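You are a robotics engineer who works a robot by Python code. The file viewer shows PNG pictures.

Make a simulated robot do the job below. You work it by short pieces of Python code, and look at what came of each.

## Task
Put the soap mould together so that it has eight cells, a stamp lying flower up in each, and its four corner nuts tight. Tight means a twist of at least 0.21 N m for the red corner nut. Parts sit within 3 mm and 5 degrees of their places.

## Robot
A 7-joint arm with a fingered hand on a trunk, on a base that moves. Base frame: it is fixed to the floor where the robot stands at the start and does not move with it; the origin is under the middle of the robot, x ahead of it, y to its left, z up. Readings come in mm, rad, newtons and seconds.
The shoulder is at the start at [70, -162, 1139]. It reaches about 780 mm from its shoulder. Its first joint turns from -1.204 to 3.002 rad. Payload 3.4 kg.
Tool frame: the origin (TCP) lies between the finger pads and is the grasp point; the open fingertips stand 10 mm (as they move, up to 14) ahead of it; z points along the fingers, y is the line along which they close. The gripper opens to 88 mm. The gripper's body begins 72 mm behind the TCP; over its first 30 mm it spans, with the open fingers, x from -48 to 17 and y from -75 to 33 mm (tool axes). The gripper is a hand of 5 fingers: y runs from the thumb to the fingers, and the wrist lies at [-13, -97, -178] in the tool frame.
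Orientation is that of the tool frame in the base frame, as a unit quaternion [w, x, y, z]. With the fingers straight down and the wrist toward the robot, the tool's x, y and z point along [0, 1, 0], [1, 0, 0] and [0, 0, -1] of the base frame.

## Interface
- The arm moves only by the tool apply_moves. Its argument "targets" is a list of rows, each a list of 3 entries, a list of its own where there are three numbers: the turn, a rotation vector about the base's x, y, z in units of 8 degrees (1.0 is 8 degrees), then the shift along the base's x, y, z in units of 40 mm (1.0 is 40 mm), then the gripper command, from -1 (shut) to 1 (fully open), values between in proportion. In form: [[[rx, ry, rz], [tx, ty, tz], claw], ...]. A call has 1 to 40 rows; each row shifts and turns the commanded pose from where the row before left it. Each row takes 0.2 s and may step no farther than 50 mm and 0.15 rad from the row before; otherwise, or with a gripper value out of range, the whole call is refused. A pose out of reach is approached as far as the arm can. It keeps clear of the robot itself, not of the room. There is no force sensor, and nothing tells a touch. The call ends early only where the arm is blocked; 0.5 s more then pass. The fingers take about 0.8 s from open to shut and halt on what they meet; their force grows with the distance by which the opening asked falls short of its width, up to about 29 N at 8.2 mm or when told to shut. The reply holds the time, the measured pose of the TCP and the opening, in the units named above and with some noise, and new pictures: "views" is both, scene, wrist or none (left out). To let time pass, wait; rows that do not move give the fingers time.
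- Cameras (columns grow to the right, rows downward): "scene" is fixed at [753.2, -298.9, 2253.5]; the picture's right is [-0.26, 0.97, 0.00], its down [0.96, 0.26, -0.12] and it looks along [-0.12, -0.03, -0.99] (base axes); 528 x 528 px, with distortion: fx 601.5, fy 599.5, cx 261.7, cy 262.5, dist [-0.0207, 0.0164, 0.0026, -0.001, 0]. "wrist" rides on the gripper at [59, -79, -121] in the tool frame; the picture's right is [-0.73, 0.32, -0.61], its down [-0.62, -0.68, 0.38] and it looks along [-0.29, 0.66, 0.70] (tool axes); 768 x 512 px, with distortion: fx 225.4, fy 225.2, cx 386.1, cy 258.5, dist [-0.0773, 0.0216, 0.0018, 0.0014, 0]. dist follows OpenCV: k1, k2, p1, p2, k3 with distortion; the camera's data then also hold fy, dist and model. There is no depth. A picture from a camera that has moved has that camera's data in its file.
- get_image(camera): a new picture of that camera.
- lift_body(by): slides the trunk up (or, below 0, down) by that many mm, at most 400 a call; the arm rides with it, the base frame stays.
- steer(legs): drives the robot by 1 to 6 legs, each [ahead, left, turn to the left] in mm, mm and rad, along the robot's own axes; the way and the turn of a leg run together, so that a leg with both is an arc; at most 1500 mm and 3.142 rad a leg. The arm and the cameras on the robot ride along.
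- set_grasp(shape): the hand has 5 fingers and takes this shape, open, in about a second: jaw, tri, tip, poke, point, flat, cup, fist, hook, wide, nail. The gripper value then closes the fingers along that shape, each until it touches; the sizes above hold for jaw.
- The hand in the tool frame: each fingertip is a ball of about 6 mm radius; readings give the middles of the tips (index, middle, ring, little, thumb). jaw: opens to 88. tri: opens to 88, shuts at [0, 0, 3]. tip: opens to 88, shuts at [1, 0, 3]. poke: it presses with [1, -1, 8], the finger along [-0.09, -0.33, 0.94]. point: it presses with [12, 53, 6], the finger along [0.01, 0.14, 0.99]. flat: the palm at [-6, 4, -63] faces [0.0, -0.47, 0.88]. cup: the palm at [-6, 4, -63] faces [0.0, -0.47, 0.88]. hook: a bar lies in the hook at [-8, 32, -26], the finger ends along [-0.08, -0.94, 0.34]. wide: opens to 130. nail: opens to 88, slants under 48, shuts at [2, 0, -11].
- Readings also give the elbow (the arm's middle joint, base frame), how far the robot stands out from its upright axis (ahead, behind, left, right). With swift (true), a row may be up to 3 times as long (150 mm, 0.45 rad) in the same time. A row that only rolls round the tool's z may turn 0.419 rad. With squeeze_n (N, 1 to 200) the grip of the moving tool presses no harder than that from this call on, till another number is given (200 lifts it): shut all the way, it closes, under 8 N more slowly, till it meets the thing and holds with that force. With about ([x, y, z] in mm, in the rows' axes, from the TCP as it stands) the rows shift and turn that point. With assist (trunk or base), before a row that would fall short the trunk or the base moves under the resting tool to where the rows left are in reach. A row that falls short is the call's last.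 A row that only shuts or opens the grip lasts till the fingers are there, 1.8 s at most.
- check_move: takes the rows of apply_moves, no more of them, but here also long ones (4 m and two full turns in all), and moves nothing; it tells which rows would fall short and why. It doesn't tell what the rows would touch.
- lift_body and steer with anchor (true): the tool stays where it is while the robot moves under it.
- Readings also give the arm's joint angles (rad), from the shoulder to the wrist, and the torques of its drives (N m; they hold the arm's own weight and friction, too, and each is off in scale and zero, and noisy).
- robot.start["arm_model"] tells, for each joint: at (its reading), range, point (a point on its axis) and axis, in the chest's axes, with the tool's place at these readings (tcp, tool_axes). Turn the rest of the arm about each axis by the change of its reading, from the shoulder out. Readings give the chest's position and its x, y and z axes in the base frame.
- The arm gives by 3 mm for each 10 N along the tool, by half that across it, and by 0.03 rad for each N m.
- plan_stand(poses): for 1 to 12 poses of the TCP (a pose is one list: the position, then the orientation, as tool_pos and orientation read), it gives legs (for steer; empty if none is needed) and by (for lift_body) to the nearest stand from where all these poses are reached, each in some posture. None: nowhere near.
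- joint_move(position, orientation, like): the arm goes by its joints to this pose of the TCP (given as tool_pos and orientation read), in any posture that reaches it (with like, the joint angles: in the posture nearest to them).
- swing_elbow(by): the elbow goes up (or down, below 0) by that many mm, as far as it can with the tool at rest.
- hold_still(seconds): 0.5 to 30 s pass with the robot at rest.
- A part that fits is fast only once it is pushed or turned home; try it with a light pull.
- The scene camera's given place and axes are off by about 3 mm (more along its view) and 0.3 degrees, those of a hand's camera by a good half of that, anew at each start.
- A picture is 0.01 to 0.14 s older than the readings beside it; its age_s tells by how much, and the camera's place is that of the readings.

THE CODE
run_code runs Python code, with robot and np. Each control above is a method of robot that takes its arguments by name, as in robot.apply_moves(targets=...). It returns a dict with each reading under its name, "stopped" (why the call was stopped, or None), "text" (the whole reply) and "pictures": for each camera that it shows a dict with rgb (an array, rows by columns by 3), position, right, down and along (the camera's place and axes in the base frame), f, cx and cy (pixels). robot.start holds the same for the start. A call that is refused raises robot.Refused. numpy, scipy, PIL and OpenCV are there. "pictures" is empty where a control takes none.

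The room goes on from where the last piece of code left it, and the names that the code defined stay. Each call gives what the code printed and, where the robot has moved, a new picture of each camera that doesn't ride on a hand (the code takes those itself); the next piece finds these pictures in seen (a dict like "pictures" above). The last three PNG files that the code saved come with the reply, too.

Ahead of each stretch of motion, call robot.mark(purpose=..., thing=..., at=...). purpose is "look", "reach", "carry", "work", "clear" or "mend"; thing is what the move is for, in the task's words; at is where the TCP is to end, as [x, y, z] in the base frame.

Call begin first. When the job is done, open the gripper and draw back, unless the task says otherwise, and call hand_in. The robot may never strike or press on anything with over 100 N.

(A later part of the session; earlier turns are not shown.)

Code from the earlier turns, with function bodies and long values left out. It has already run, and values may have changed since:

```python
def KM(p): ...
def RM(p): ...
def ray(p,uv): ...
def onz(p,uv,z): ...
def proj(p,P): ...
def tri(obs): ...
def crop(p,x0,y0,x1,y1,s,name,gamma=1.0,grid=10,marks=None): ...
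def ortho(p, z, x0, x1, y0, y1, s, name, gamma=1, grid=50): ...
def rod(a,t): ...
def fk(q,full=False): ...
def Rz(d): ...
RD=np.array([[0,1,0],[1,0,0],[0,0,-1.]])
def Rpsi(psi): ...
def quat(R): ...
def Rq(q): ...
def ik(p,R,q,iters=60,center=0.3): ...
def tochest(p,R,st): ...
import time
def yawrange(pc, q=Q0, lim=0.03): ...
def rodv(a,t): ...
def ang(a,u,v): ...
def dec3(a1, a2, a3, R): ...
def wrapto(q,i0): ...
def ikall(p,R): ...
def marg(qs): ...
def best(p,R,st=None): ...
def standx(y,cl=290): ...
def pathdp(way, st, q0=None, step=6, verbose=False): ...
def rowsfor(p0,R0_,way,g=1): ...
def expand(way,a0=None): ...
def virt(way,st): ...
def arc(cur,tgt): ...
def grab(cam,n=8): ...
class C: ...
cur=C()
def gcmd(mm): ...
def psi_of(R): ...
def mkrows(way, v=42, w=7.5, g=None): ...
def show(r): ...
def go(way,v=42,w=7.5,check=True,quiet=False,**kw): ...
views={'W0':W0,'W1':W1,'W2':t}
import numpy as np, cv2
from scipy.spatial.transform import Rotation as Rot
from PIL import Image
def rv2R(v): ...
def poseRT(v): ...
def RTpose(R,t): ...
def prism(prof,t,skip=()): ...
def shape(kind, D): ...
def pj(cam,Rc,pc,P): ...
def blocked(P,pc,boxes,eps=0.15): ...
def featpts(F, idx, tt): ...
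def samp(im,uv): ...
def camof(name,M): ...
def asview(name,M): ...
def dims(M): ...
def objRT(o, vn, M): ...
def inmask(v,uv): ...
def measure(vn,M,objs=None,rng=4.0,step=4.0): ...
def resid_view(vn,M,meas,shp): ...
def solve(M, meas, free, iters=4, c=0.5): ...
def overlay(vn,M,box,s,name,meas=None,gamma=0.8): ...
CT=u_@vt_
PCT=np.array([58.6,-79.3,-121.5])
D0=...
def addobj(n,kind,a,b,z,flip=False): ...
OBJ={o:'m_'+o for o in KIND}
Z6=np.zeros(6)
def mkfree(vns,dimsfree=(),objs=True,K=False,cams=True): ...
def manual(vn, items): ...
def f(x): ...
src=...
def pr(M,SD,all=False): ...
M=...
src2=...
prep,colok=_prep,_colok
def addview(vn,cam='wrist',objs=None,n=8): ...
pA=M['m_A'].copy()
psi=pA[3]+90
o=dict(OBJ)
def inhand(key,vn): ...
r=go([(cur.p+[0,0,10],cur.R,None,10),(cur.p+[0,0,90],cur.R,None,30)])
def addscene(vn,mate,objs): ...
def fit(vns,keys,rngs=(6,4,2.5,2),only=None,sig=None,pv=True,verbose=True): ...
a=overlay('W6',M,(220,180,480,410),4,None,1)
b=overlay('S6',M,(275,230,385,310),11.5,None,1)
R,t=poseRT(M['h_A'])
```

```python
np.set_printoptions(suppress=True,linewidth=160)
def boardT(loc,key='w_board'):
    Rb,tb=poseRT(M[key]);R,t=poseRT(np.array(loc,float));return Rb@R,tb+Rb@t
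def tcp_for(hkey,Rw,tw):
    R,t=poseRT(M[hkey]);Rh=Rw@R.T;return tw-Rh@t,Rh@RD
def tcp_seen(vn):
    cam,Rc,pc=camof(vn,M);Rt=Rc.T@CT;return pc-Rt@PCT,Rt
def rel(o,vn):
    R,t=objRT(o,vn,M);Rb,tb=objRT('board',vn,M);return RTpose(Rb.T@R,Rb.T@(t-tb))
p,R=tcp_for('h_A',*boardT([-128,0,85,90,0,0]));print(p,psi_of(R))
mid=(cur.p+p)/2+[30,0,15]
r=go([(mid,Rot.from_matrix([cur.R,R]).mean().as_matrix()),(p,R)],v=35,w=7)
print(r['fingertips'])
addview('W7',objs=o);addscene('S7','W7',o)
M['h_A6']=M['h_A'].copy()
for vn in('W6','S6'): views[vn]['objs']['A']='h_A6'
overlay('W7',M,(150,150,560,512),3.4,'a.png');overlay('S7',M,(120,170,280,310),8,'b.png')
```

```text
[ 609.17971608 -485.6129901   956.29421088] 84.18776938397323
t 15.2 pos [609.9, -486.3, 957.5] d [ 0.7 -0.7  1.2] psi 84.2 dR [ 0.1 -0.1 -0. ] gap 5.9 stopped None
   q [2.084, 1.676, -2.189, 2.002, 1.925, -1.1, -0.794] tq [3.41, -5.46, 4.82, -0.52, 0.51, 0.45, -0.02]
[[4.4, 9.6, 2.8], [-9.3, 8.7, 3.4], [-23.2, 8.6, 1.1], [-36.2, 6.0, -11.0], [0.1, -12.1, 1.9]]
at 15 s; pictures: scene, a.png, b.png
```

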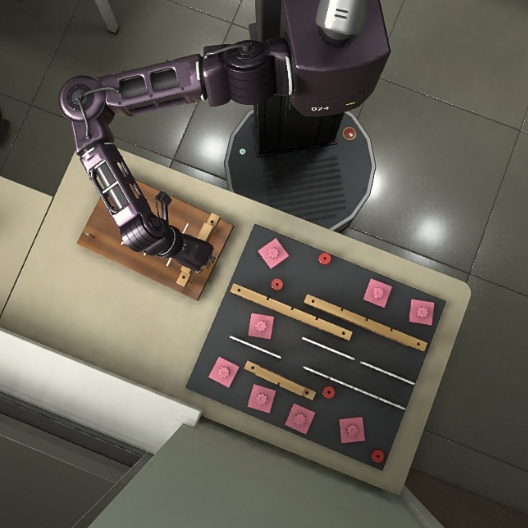

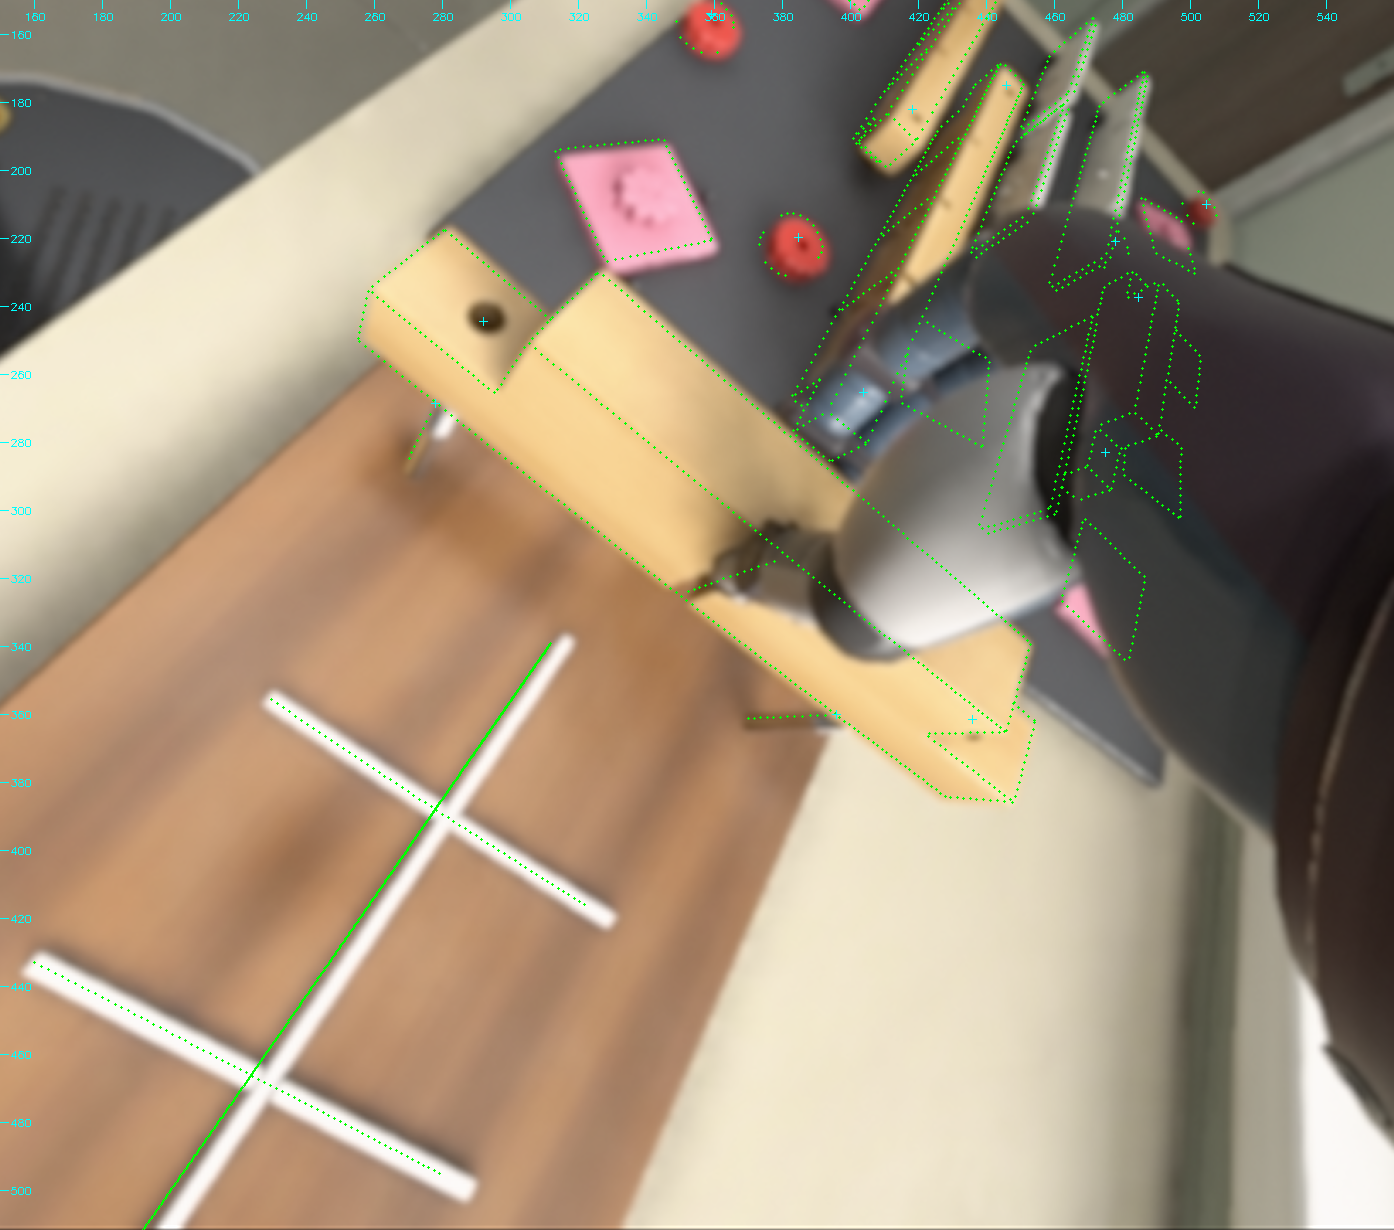

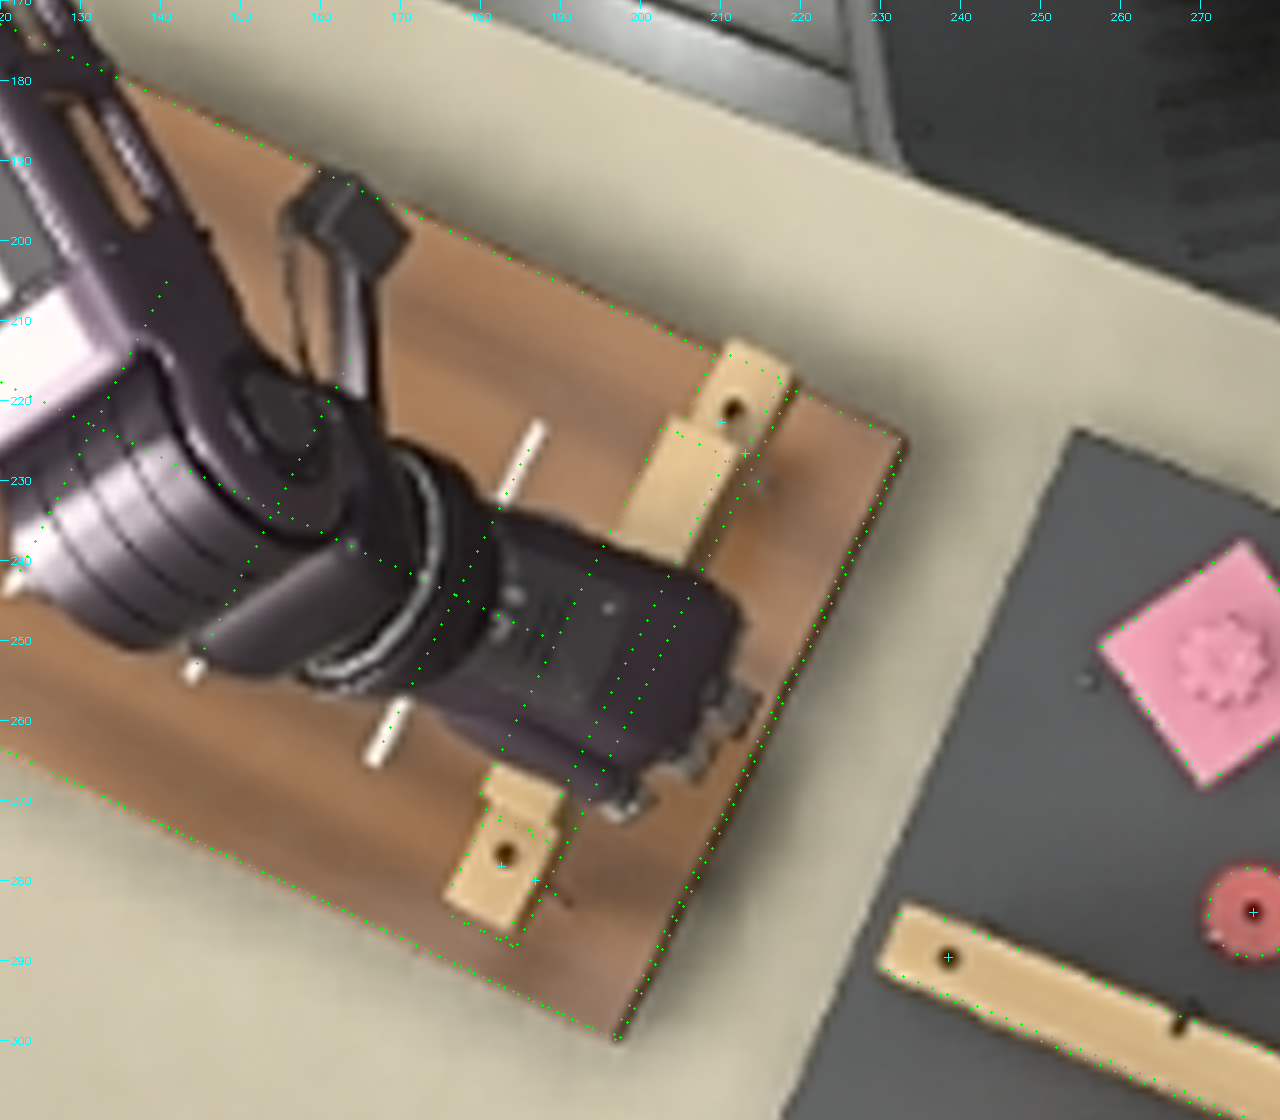

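```python
old=src2[src2.index("            ee=featpts(F,np.full(9,i)"):src2.index("        if not idx: continue")]
new='''            ts_=np.linspace(0,1,121);ee=featpts(F,np.full(121,i),ts_)@R.T+t
            okk=((ee-pc)@Rc[2])>0.4*np.linalg.norm(ee-pc,axis=1)
            dl=np.linalg.norm(np.diff(pj(cam,Rc,pc,ee),axis=0),axis=1)*(okk[1:]&okk[:-1]);cl=np.r_[0,np.cumsum(dl+1e-9)];L=cl[-1]
            if L<1e-3: continue
            n=max(1,int(L));idx.append(np.full(n,i));tt.append(np.interp((np.arange(n)+.5)/n*L,cl,ts_))
'''
src2=src2.replace(old,new)
_prep,_colok=prep,colok
exec(src2);prep,colok=_prep,_colok
src=src.replace("F+=[('b',(-112,0,0.1),(112,0,0.1),3)]+[('b',(x,-52,0.1),(x,52,0.1),3) for x in(-p,0,p)]","zl=D['zl'];F+=[('b',(-112,0,zl),(112,0,zl),4)]+[('b',(x,-52,zl),(x,52,zl),4) for x in(-p,0,p)]").replace("(x,y,D['hs']-4),D['ds'])","(x,y,D['hs']-18),D['ds'])")
exec(src);M['D_zl']=np.array([0.3]);M['D_td'][0]=3.2;M['D_bx'][0]=317
M['v_W7'][:]=0
fr={'v_W7':([3,3,3,.3,.3,.3],Z6),'h_A':([3,3,3,2,2,2],M['h_A'].copy())}
for rng in(6,4,3,2):
    me={'W7':measure('W7',M,rng=rng)};SD,st=solve(M,me,fr,c=max(.4,rng/5))
print(M['v_W7'],M['h_A'])
VN=['S0','W0','W1','W2','W3','W4','W5','W6','S6','W7','S7']
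def bundle(VN,dimsfree,rngs=(2,2),K=True,extra={}):
    fr=mkfree(VN,dimsfree,K=K)
    for vn in VN:
        for k in views[vn]['objs'].values():
            if k[0]=='h': fr[k]=([3,3,3,2,2,2],M[k].copy())
    fr.update(extra)
    for rng in rngs:
        me={vn:measure(vn,M,rng=rng if vn[0]=='W' else 1.5) for vn in VN}
        SD,st=solve(M,me,fr,iters=2,c=0.35)
    print(st);pr(M,SD);return me,SD
t0=time.time()
me,SD=bundle(VN,[d for d in D0 if d not in('rf','hf','hs','ds','td','mx','my')]+['zl'],extra={'w_A5':([3,3,3,2,2,2],M['w_A5'].copy())});print(time.time()-t0)
print('rel',rel('A','W7'))
overlay('W7',M,(150,150,560,512),3.4,'a.png',1);overlay('S7',M,(120,170,280,310),8,'b.png',1)
crop(views['W7'],250,250,420,380,8,'c.png')
```

```text
[-3.81883028 -0.14379897  0.06431067  0.3337842  -0.04115694  0.01752879] [ -2.68611005  -2.26288932 -31.39604181 -95.14055168   3.11760313  -3.18682685]
{'S0': (884, 0.09), 'W0': (126, 0.19), 'W1': (287, 0.19), 'W2': (299, 0.16), 'W3': (592, 0.16), 'W4': (865, 0.11), 'W5': (743, 0.11), 'W6': (695, 0.12), 'S6': (851, 0.09), 'W7': (476, 0.18), 'S7': (777, 0.1)}
t=19.65(0.1) h=47.03(0.2) lap=23.22(0.2) Ls=171.93(0.4) Ll=292.29(0.6) sx=256.48(0.5) sy=136.01(0.3) pitch=60.05(0.2) Ld=128.51(0.4) LD=244.45(0.6) hd=44.62(0.2) a=52.73(0.1) ha=5.71(0.2) rn=13.04(0.1) hn=14.05(0.3) bx=319.45(0.9) by=197.45(0.5) bh=18.47(0.2) zm=828.90(1.5) al=116.81(0.3) as=56.76(0.2) zl=3.13(0.2)
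   scene [-2.75 -0.34  0.71 -0.3  -0.33  0.02] [1.77 1.89 5.23 0.13 0.11 0.12]
   hand [-0.85 -0.64 -0.83 -0.16 -0.09 -0.02] [0.98 0.89 1.15 0.09 0.1  0.09]
   Ks [ 0.29 -1.41  1.64  0.94] [0.42 1.34 1.42 0.62]
   Kw [ 0.13 -0.16 -0.3   0.1 ] [0.15 0.35 0.32 0.05]
   w_board [ 587.73 -615.1   839.8  -100.21    0.      0.  ] [0.86 0.93 1.48 0.12 0.   0.  ]
   v_W0 [-0.53 -0.07 -0.02 -0.12  0.09 -0.03] [0.61 0.59 0.61 0.07 0.09 0.07]
   v_W1 [ 0.42 -0.79  0.76 -0.14 -0.01 -0.07] [0.54 0.51 0.51 0.07 0.08 0.06]
   v_W2 [ 0.02 -0.14 -0.36  0.    0.09 -0.05] [0.55 0.52 0.54 0.06 0.08 0.06]
   v_W3 [ 0.44  0.15 -0.68  0.04  0.05  0.01] [0.35 0.34 0.33 0.05 0.07 0.05]
   v_W4 [ 0.65 -0.38  0.22  0.03 -0.02 -0.01] [0.35 0.35 0.31 0.05 0.06 0.05]
   h_A [ -1.78  -2.61 -32.11 -95.23   3.64  -3.45] [0.3  0.23 0.48 0.1  0.27 0.19]
   v_W5 [-0.58  0.55 -0.27  0.05 -0.11  0.08] [0.36 0.35 0.36 0.05 0.06 0.05]
   v_W6 [-0.12  0.51 -0.01 -0.01 -0.    0.04] [0.35 0.36 0.3  0.05 0.06 0.05]
   w_A5 [ 585.1  -200.06  828.89  -99.61   -0.41    0.1 ] [0.66 0.61 1.49 0.21 0.24 0.29]
   v_W7 [-0.45  0.22  0.44  0.1   0.06 -0.01] [0.64 0.65 0.37 0.07 0.08 0.06]
   h_A6 [ -1.78  -2.38 -31.77 -94.31   4.4   -3.22] [0.32 0.21 0.46 0.09 0.22 0.18]
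35.683664321899414
rel [-126.17605072   -1.48158237   86.36225751   89.05092354   -0.48060593   -0.24505642]
at 15 s; pictures: a.png, b.png, c.png
```

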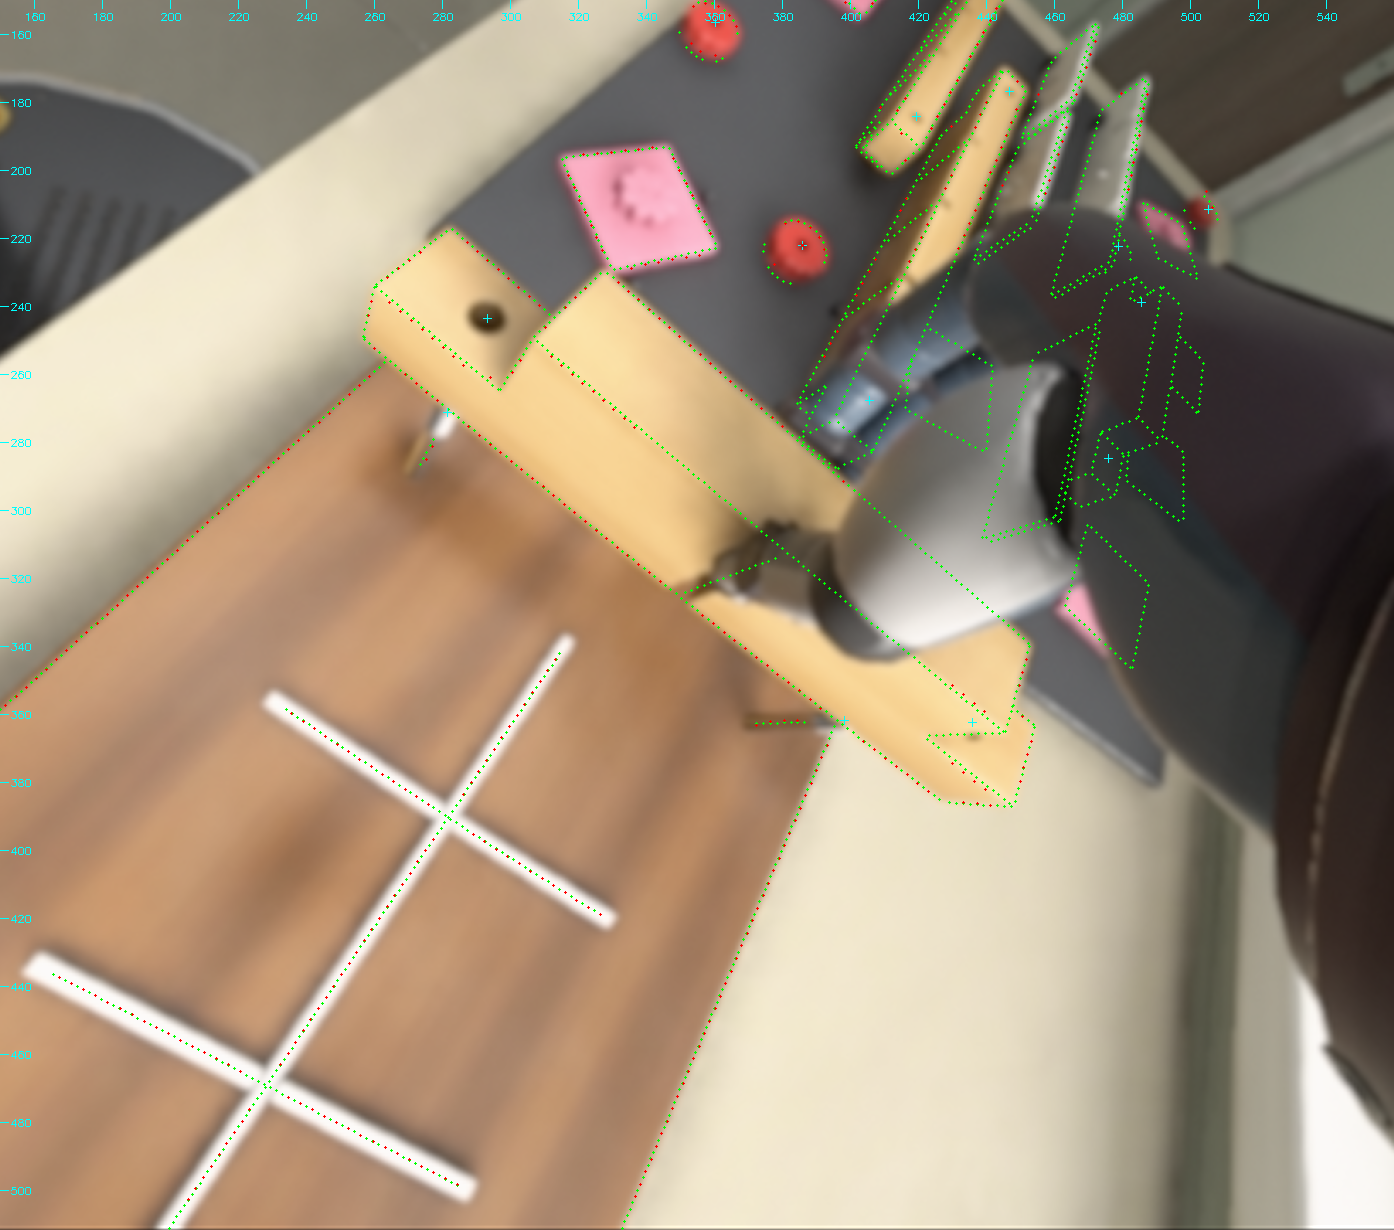

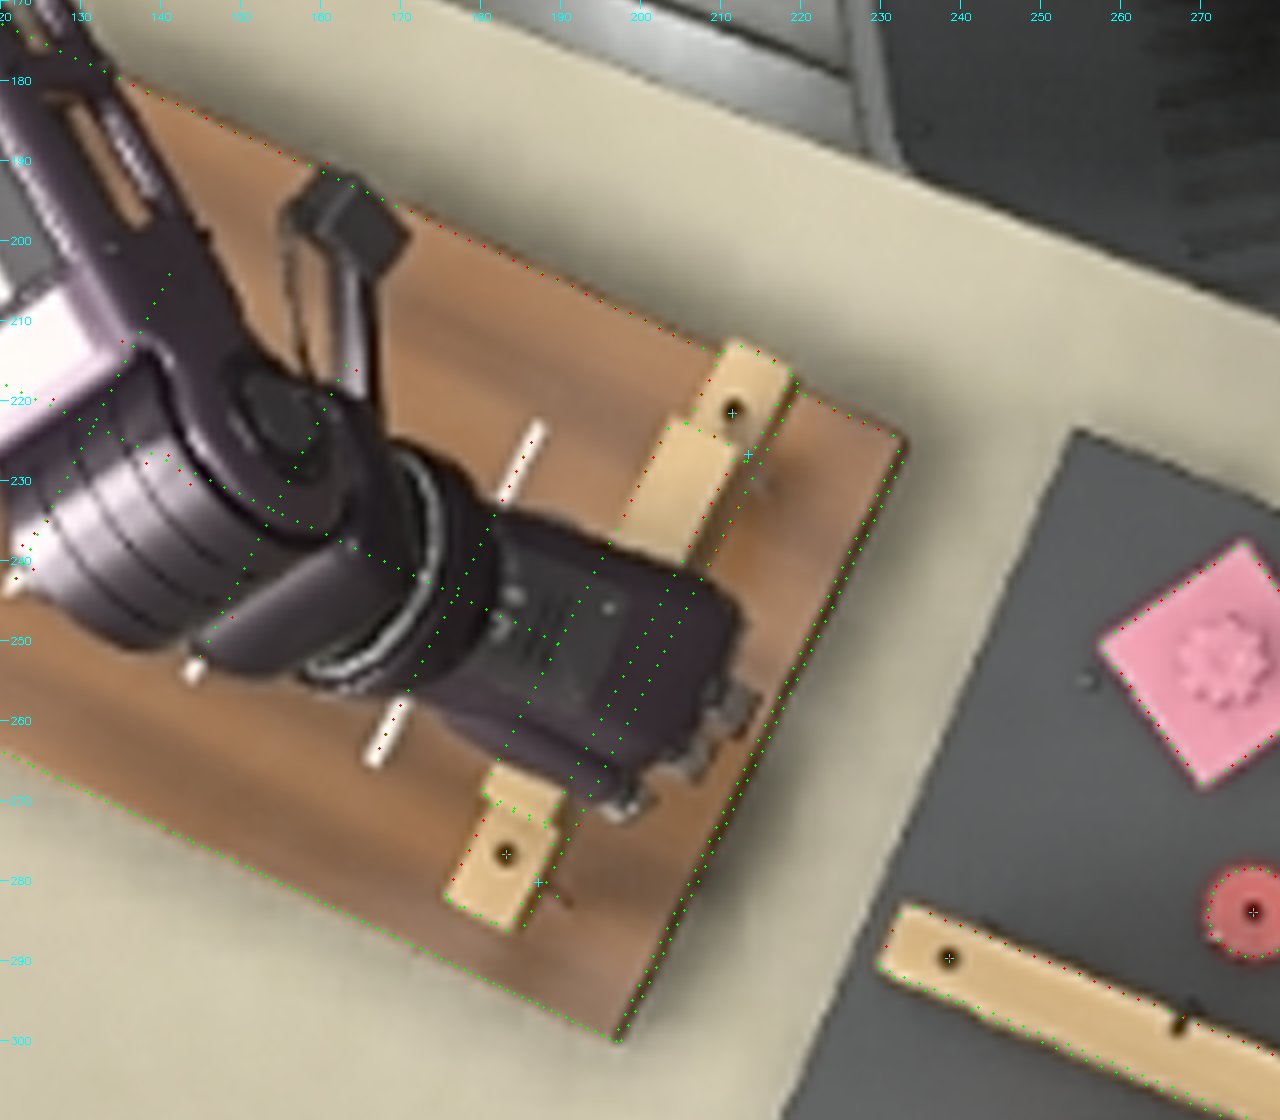

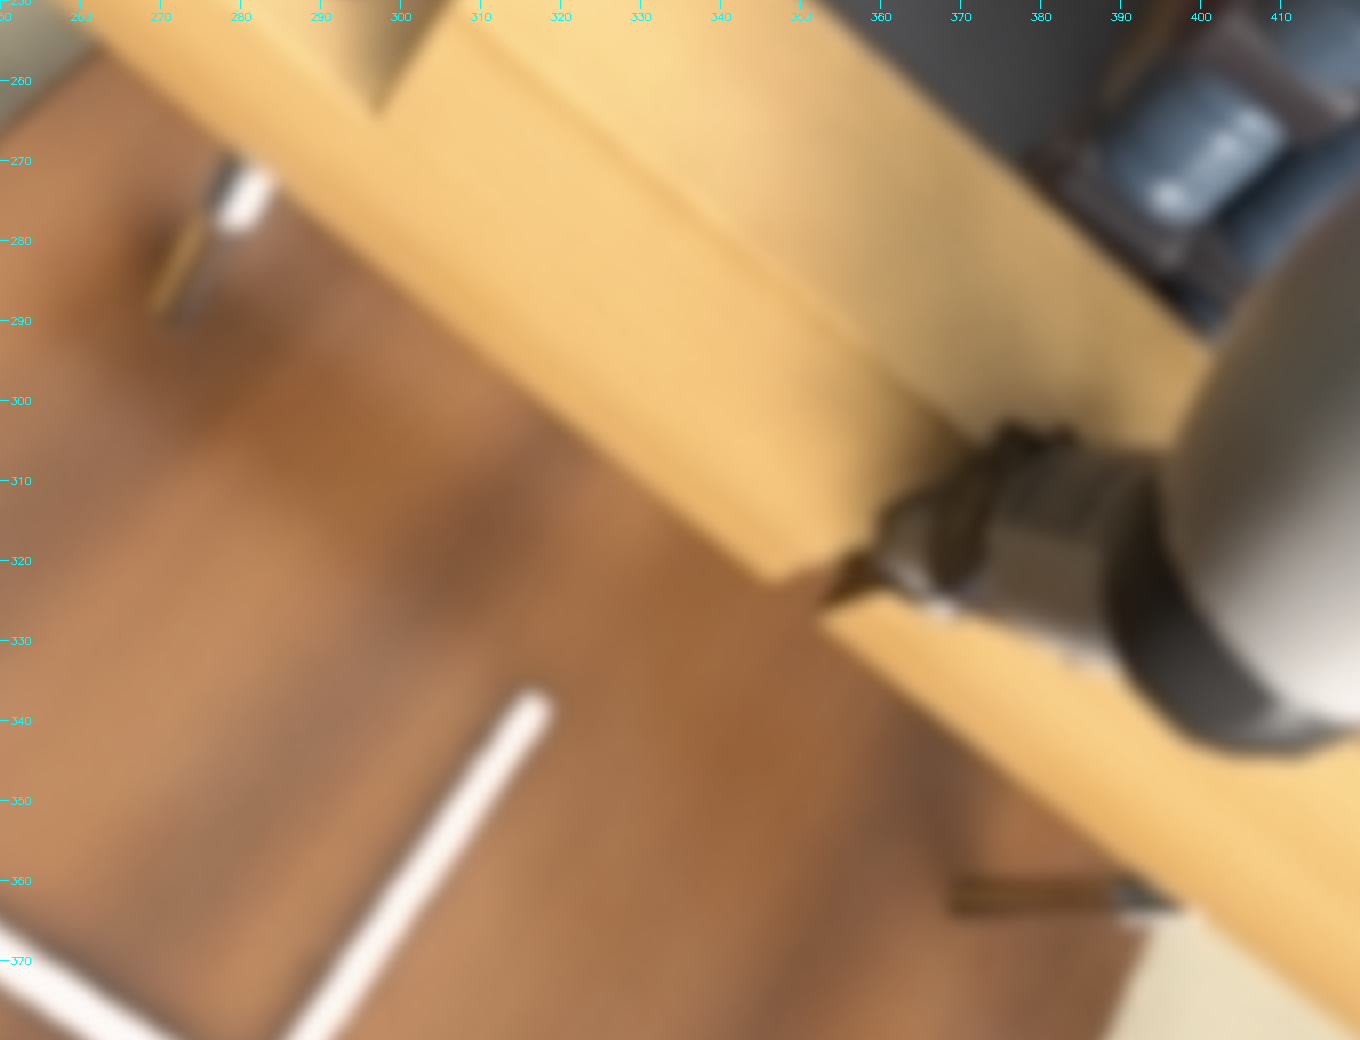

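```python
overlay('W4',M,(460,370,570,490),9,'a.png',gamma=1)
a=crop(views['W3'],420,350,545,510,6,None,1);b=overlay('W3',M,(420,350,545,510),6,None,gamma=1)
Image.fromarray(np.hstack([a,b])).save('b.png')
a=crop(views['W5'],460,330,600,512,5,None,1);b=crop(views['W6'],440,330,580,512,5,None,1)
Image.fromarray(np.hstack([a,b])).save('c.png')
```

```text
at 15 s; pictures: a.png, b.png, c.png
```

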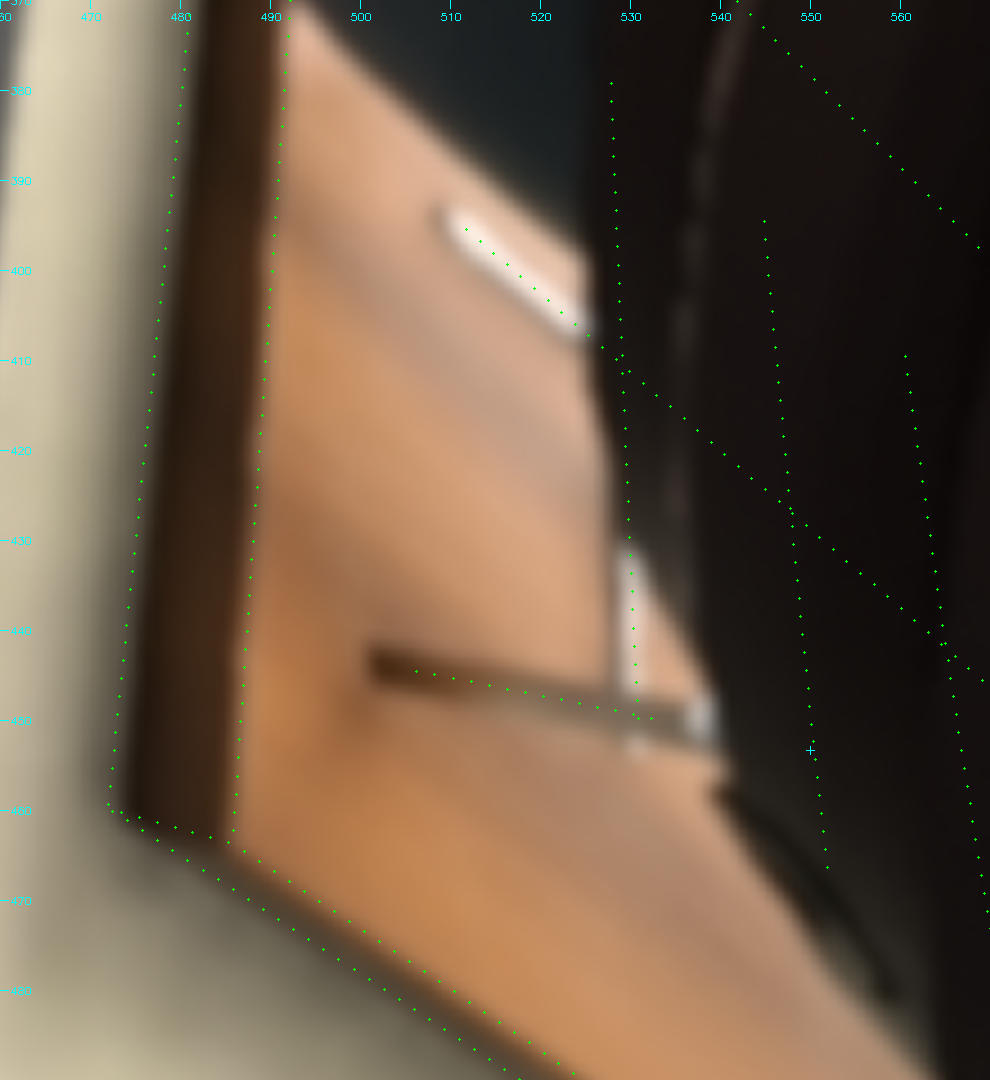

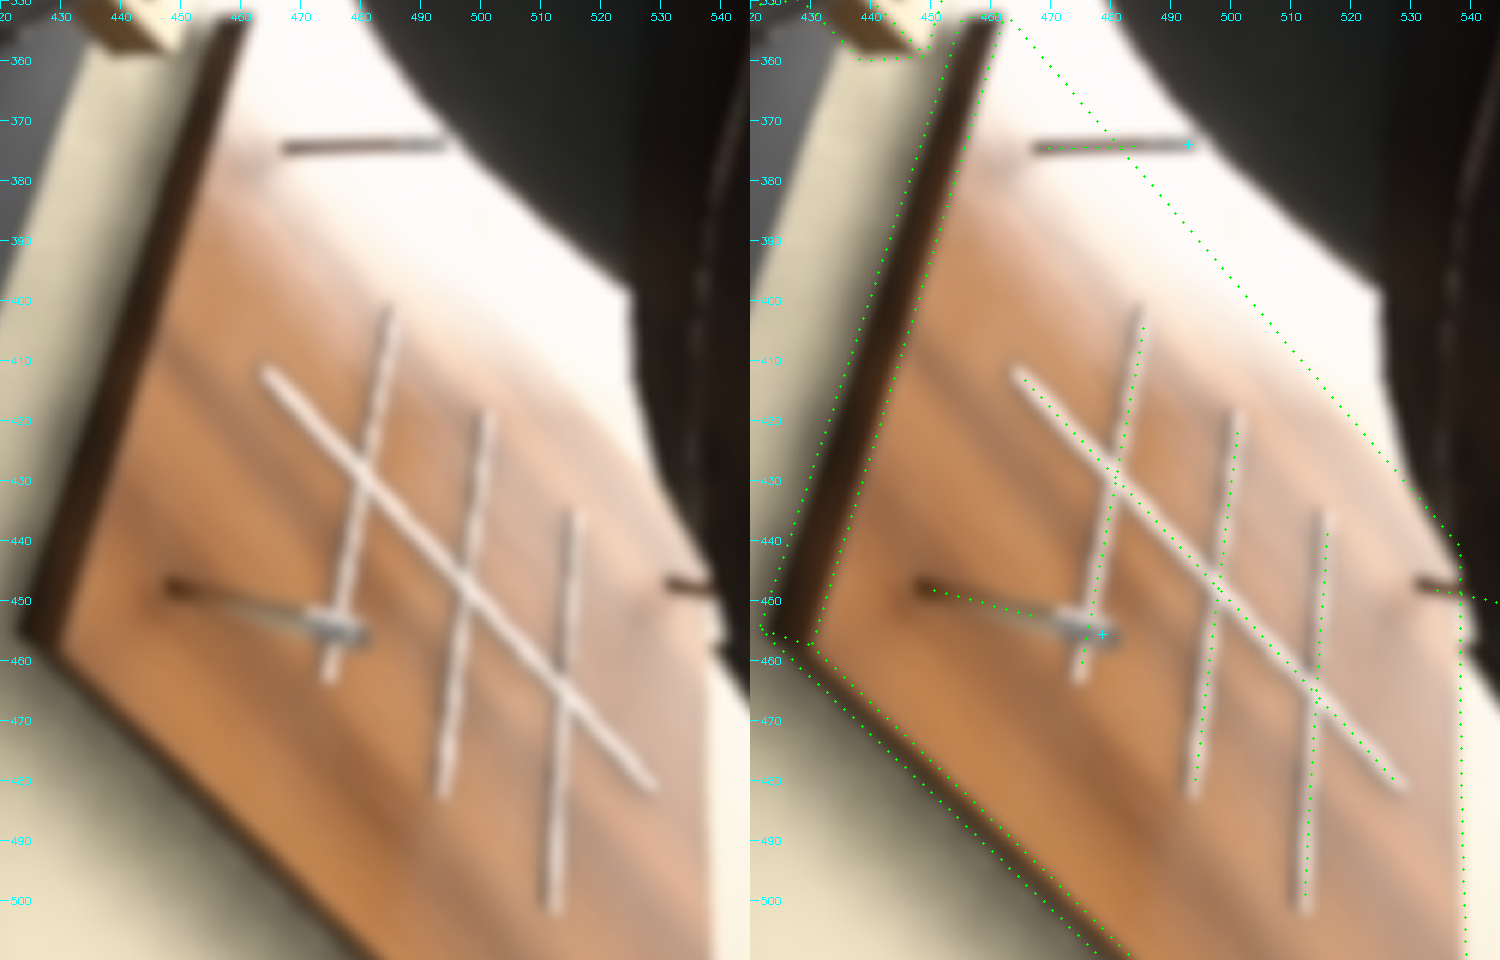

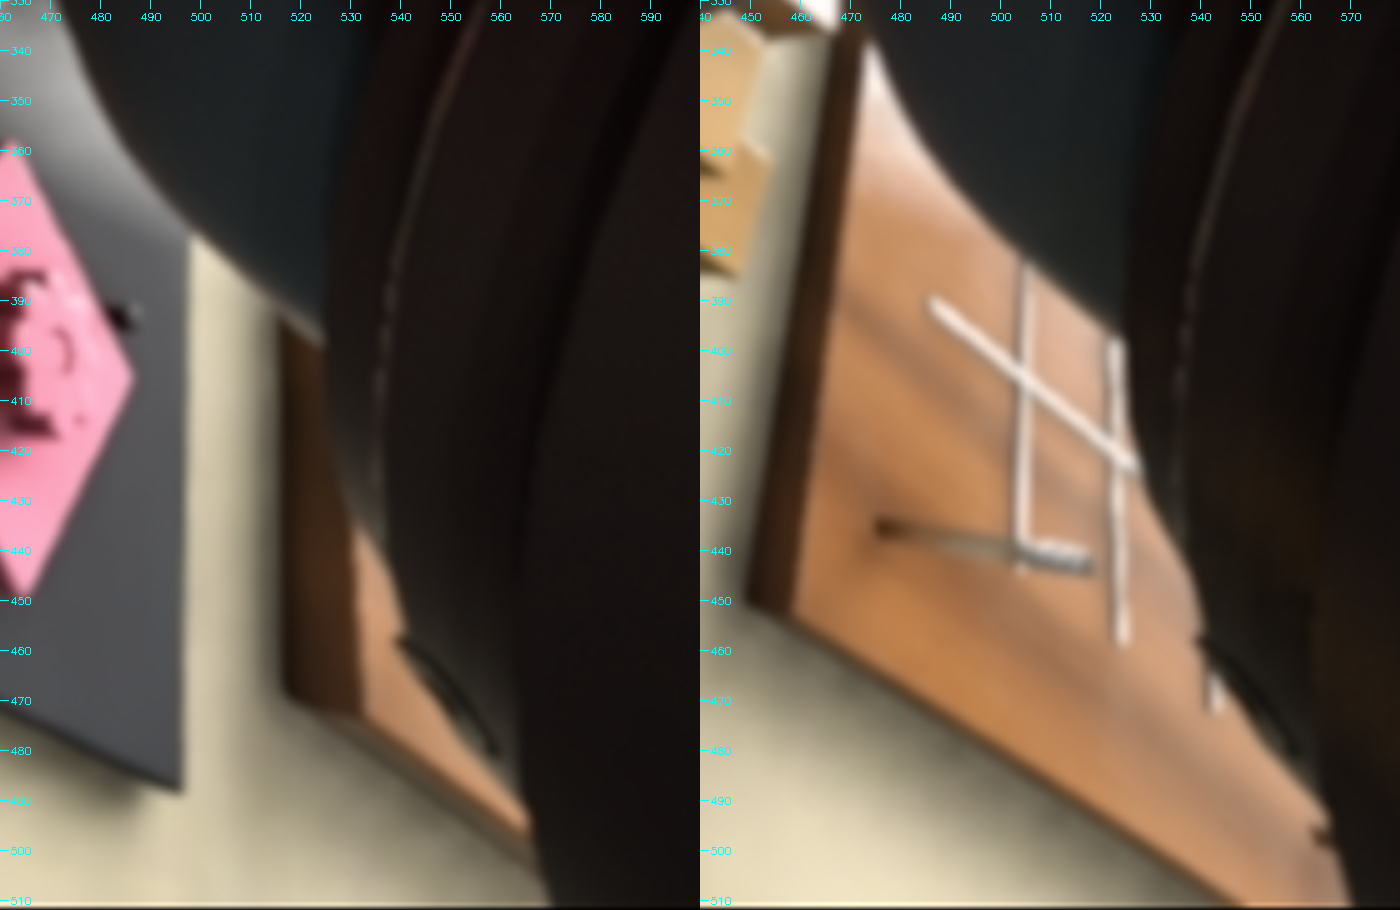

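```python
M['D_hs'][0]=59;M['D_ds'][0]=5
def servo(o,vn,loc):
    key=views[vn]['objs'][o]
    pd,Rd=tcp_for(key,*boardT(loc,views[vn]['objs']['board']));ps,Rs=tcp_seen(vn);pc,Rc=views[vn]['cmd']
    return pc+pd-ps,Rd@Rs.T@Rc
NV=[8]
def look(held=None,rngs=(4,2.5,2),scene=True,sigh=[2,2,2,2,2,2],extra=(),sv=1.0,verbose=True):
    n=NV[0];NV[0]+=1;vn='W%d'%n;sn='S%d'%n;ob=dict(OBJ);keys=[]
    if held:
        k='h_%s_%d'%(held,n);M[k]=M[OBJ[held]].copy();OBJ[held]=ob[held]=k;keys=[k]
    addview(vn,objs=ob,n=6);vns=[vn]
    if scene: addscene(sn,vn,ob);vns.append(sn)
    fr={k:(sigh,M[k].copy()) for k in keys};fr['v_'+vn]=([sv,sv,sv,.15,.15,.15],Z6)
    for e,sg in extra: fr[ob[e]]=(sg,M[ob[e]].copy())
    for rng in rngs:
        me={x:measure(x,M,rng=rng if x[0]=='W' else max(1.2,rng/2.5),objs=None if x[0]=='W' else [held]+[e for e,_ in extra]) for x in vns}
        me={k:v for k,v in me.items() if v}
        SD,st=solve(M,me,fr,iters=3,c=max(0.35,rng/6))
    if verbose:
        print(vn,st,{x:len(m.get(held,[])) for x,m in me.items()})
        for k in fr: print('  ',k,M[k].round(2),SD[k].round(2))
        if held: print('   rel',rel(held,vn).round(2))
    return vn
OBJ['A']='h_A'
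HX=M['D_sx'][0]/2
p,R=servo('A','W7',[-HX,0,63,90,0,0])
r=go([(p,R,None,12)])
vn=look('A')
overlay(vn,M,(200,180,500,440),4.5,'a.png',1);overlay('S'+vn[1:],M,(160,195,250,305),9,'b.png',1)
```

```text
t 16.1 pos [611.9, -485.4, 933.8] d [ 0.9 -1.3  0.8] psi 85.0 dR [-0.2 -0.  -0.2] gap 5.9 stopped None
   q [2.033, 1.649, -2.238, 1.974, 1.936, -1.019, -0.857] tq [3.69, -3.97, 4.8, -0.13, 0.4, 0.41, 0.03]
W8 {'W8': (470, 0.15), 'S8': (31, 0.1)} {'W8': 128, 'S8': 31}
   h_A_8 [ -1.75  -2.51 -32.2  -94.86   3.63  -3.28] [0.11 0.12 0.19 0.09 0.2  0.18]
   v_W8 [ 0.42  0.93 -0.42  0.18  0.1   0.01] [0.17 0.11 0.12 0.04 0.07 0.02]
   rel [-127.08    0.3    62.62   90.21   -0.4     0.14]
at 16 s; pictures: scene, a.png, b.png
```

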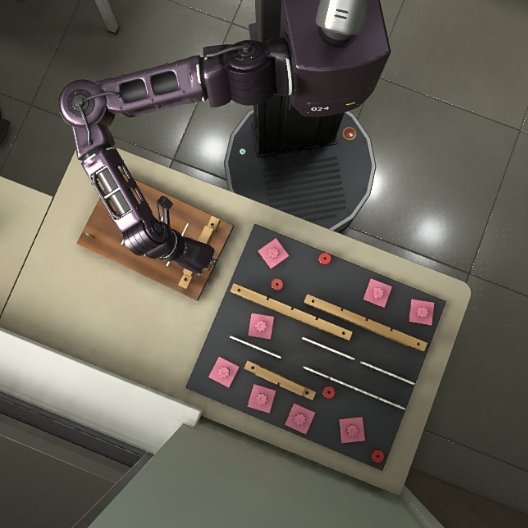

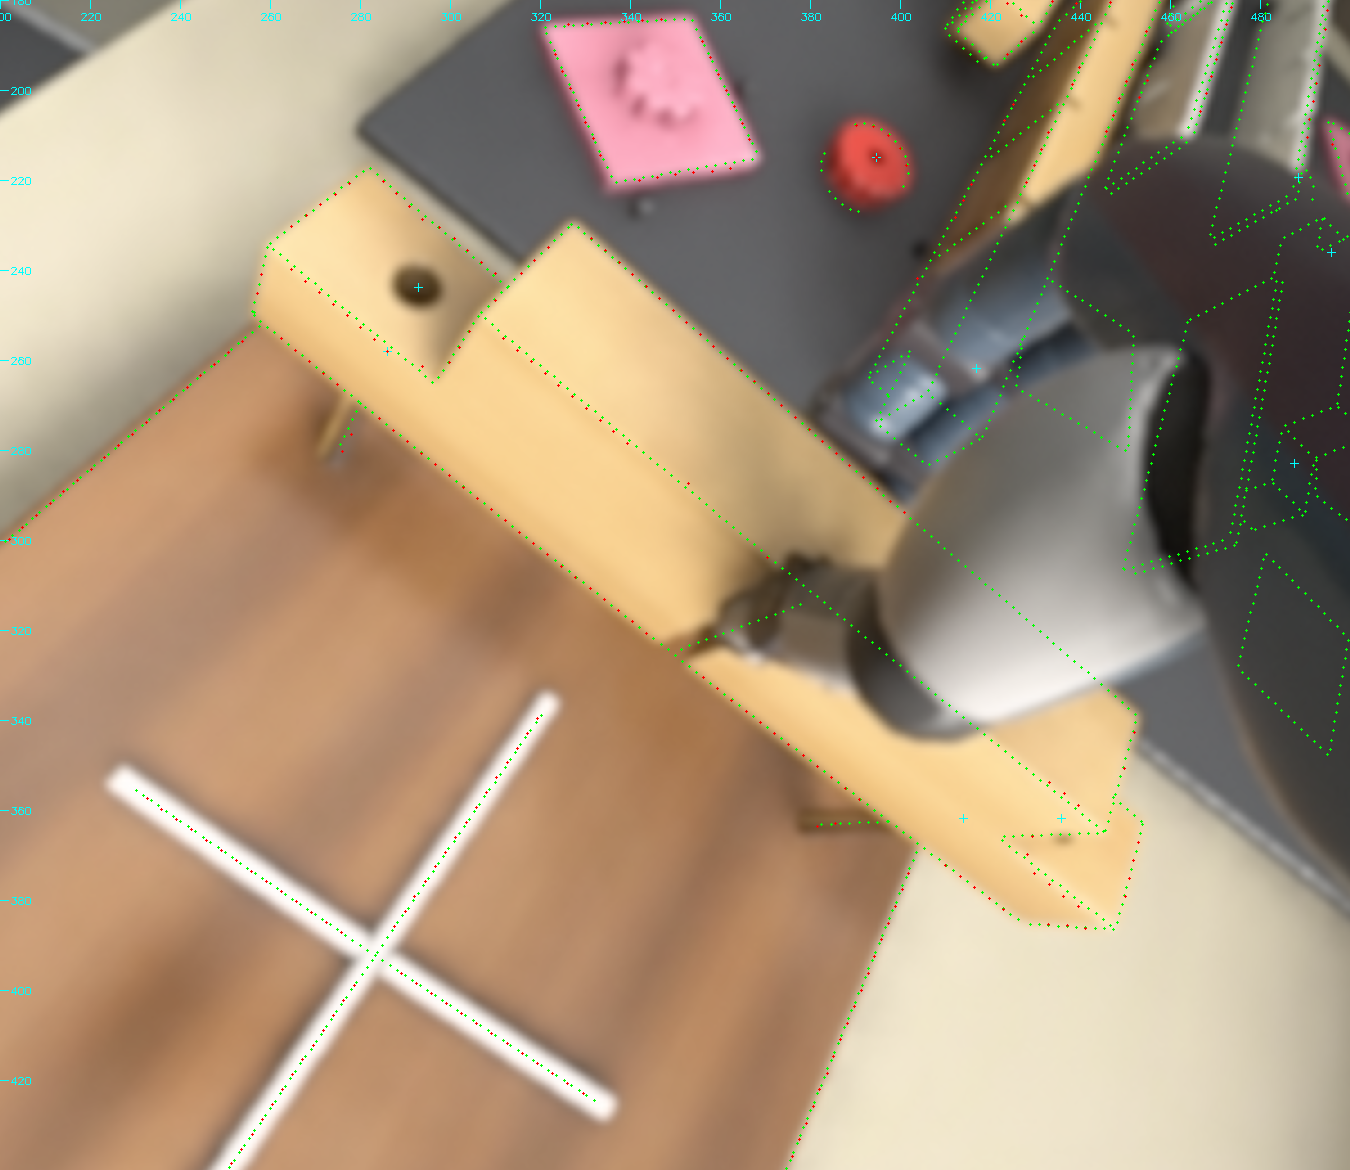

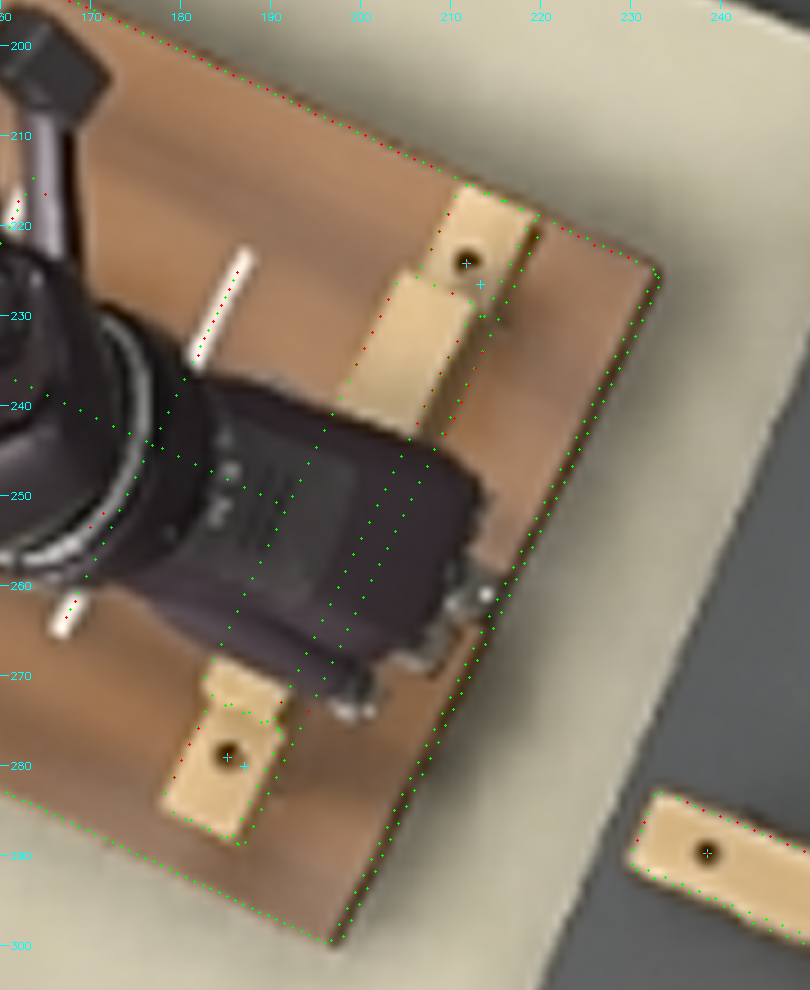

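```python
robot.mark(purpose='carry',thing='first short wall of the soap mould',at=[611,-484,871])
p,R=servo('A',vn,[-HX,0,61.5,90,0,0]);print(p-cur.p)
r=go([(p,R),(p,R),(p+[0,0,-10],R,None,2.5)])
vn=look('A');print(r['fingertips'])
overlay(vn,M,(200,180,500,440),4.5,'a.png',1)
```

```text
[-0.19697615  0.98650965 -1.09812822]
t 17.8 pos [611.4, -484.9, 931.7] d [ 0.6 -1.7  9.8] psi 84.8 dR [-0.  -0.4 -0.1] gap 6.8 stopped None
   q [2.019, 1.642, -2.241, 1.965, 1.943, -0.993, -0.871] tq [-2.53, -2.96, -2.08, 0.48, -0.33, -0.42, -0.03]
W9 {'W9': (459, 0.17), 'S9': (32, 0.19)} {'W9': 125, 'S9': 32}
   h_A_9 [ -1.44  -2.54 -31.59 -93.06   5.13  -3.49] [0.12 0.13 0.21 0.1  0.19 0.2 ]
   v_W9 [1.2  0.69 0.38 0.09 0.14 0.06] [0.18 0.11 0.13 0.04 0.07 0.03]
   rel [-128.45    0.62   60.97   91.76    1.76   -0.32]
[[6.9, 8.5, 3.4], [-9.4, 8.4, 3.3], [-23.7, 7.2, -0.2], [-36.3, 7.1, -9.1], [0.1, -12.1, 1.9]]
at 18 s; pictures: scene, a.png
```

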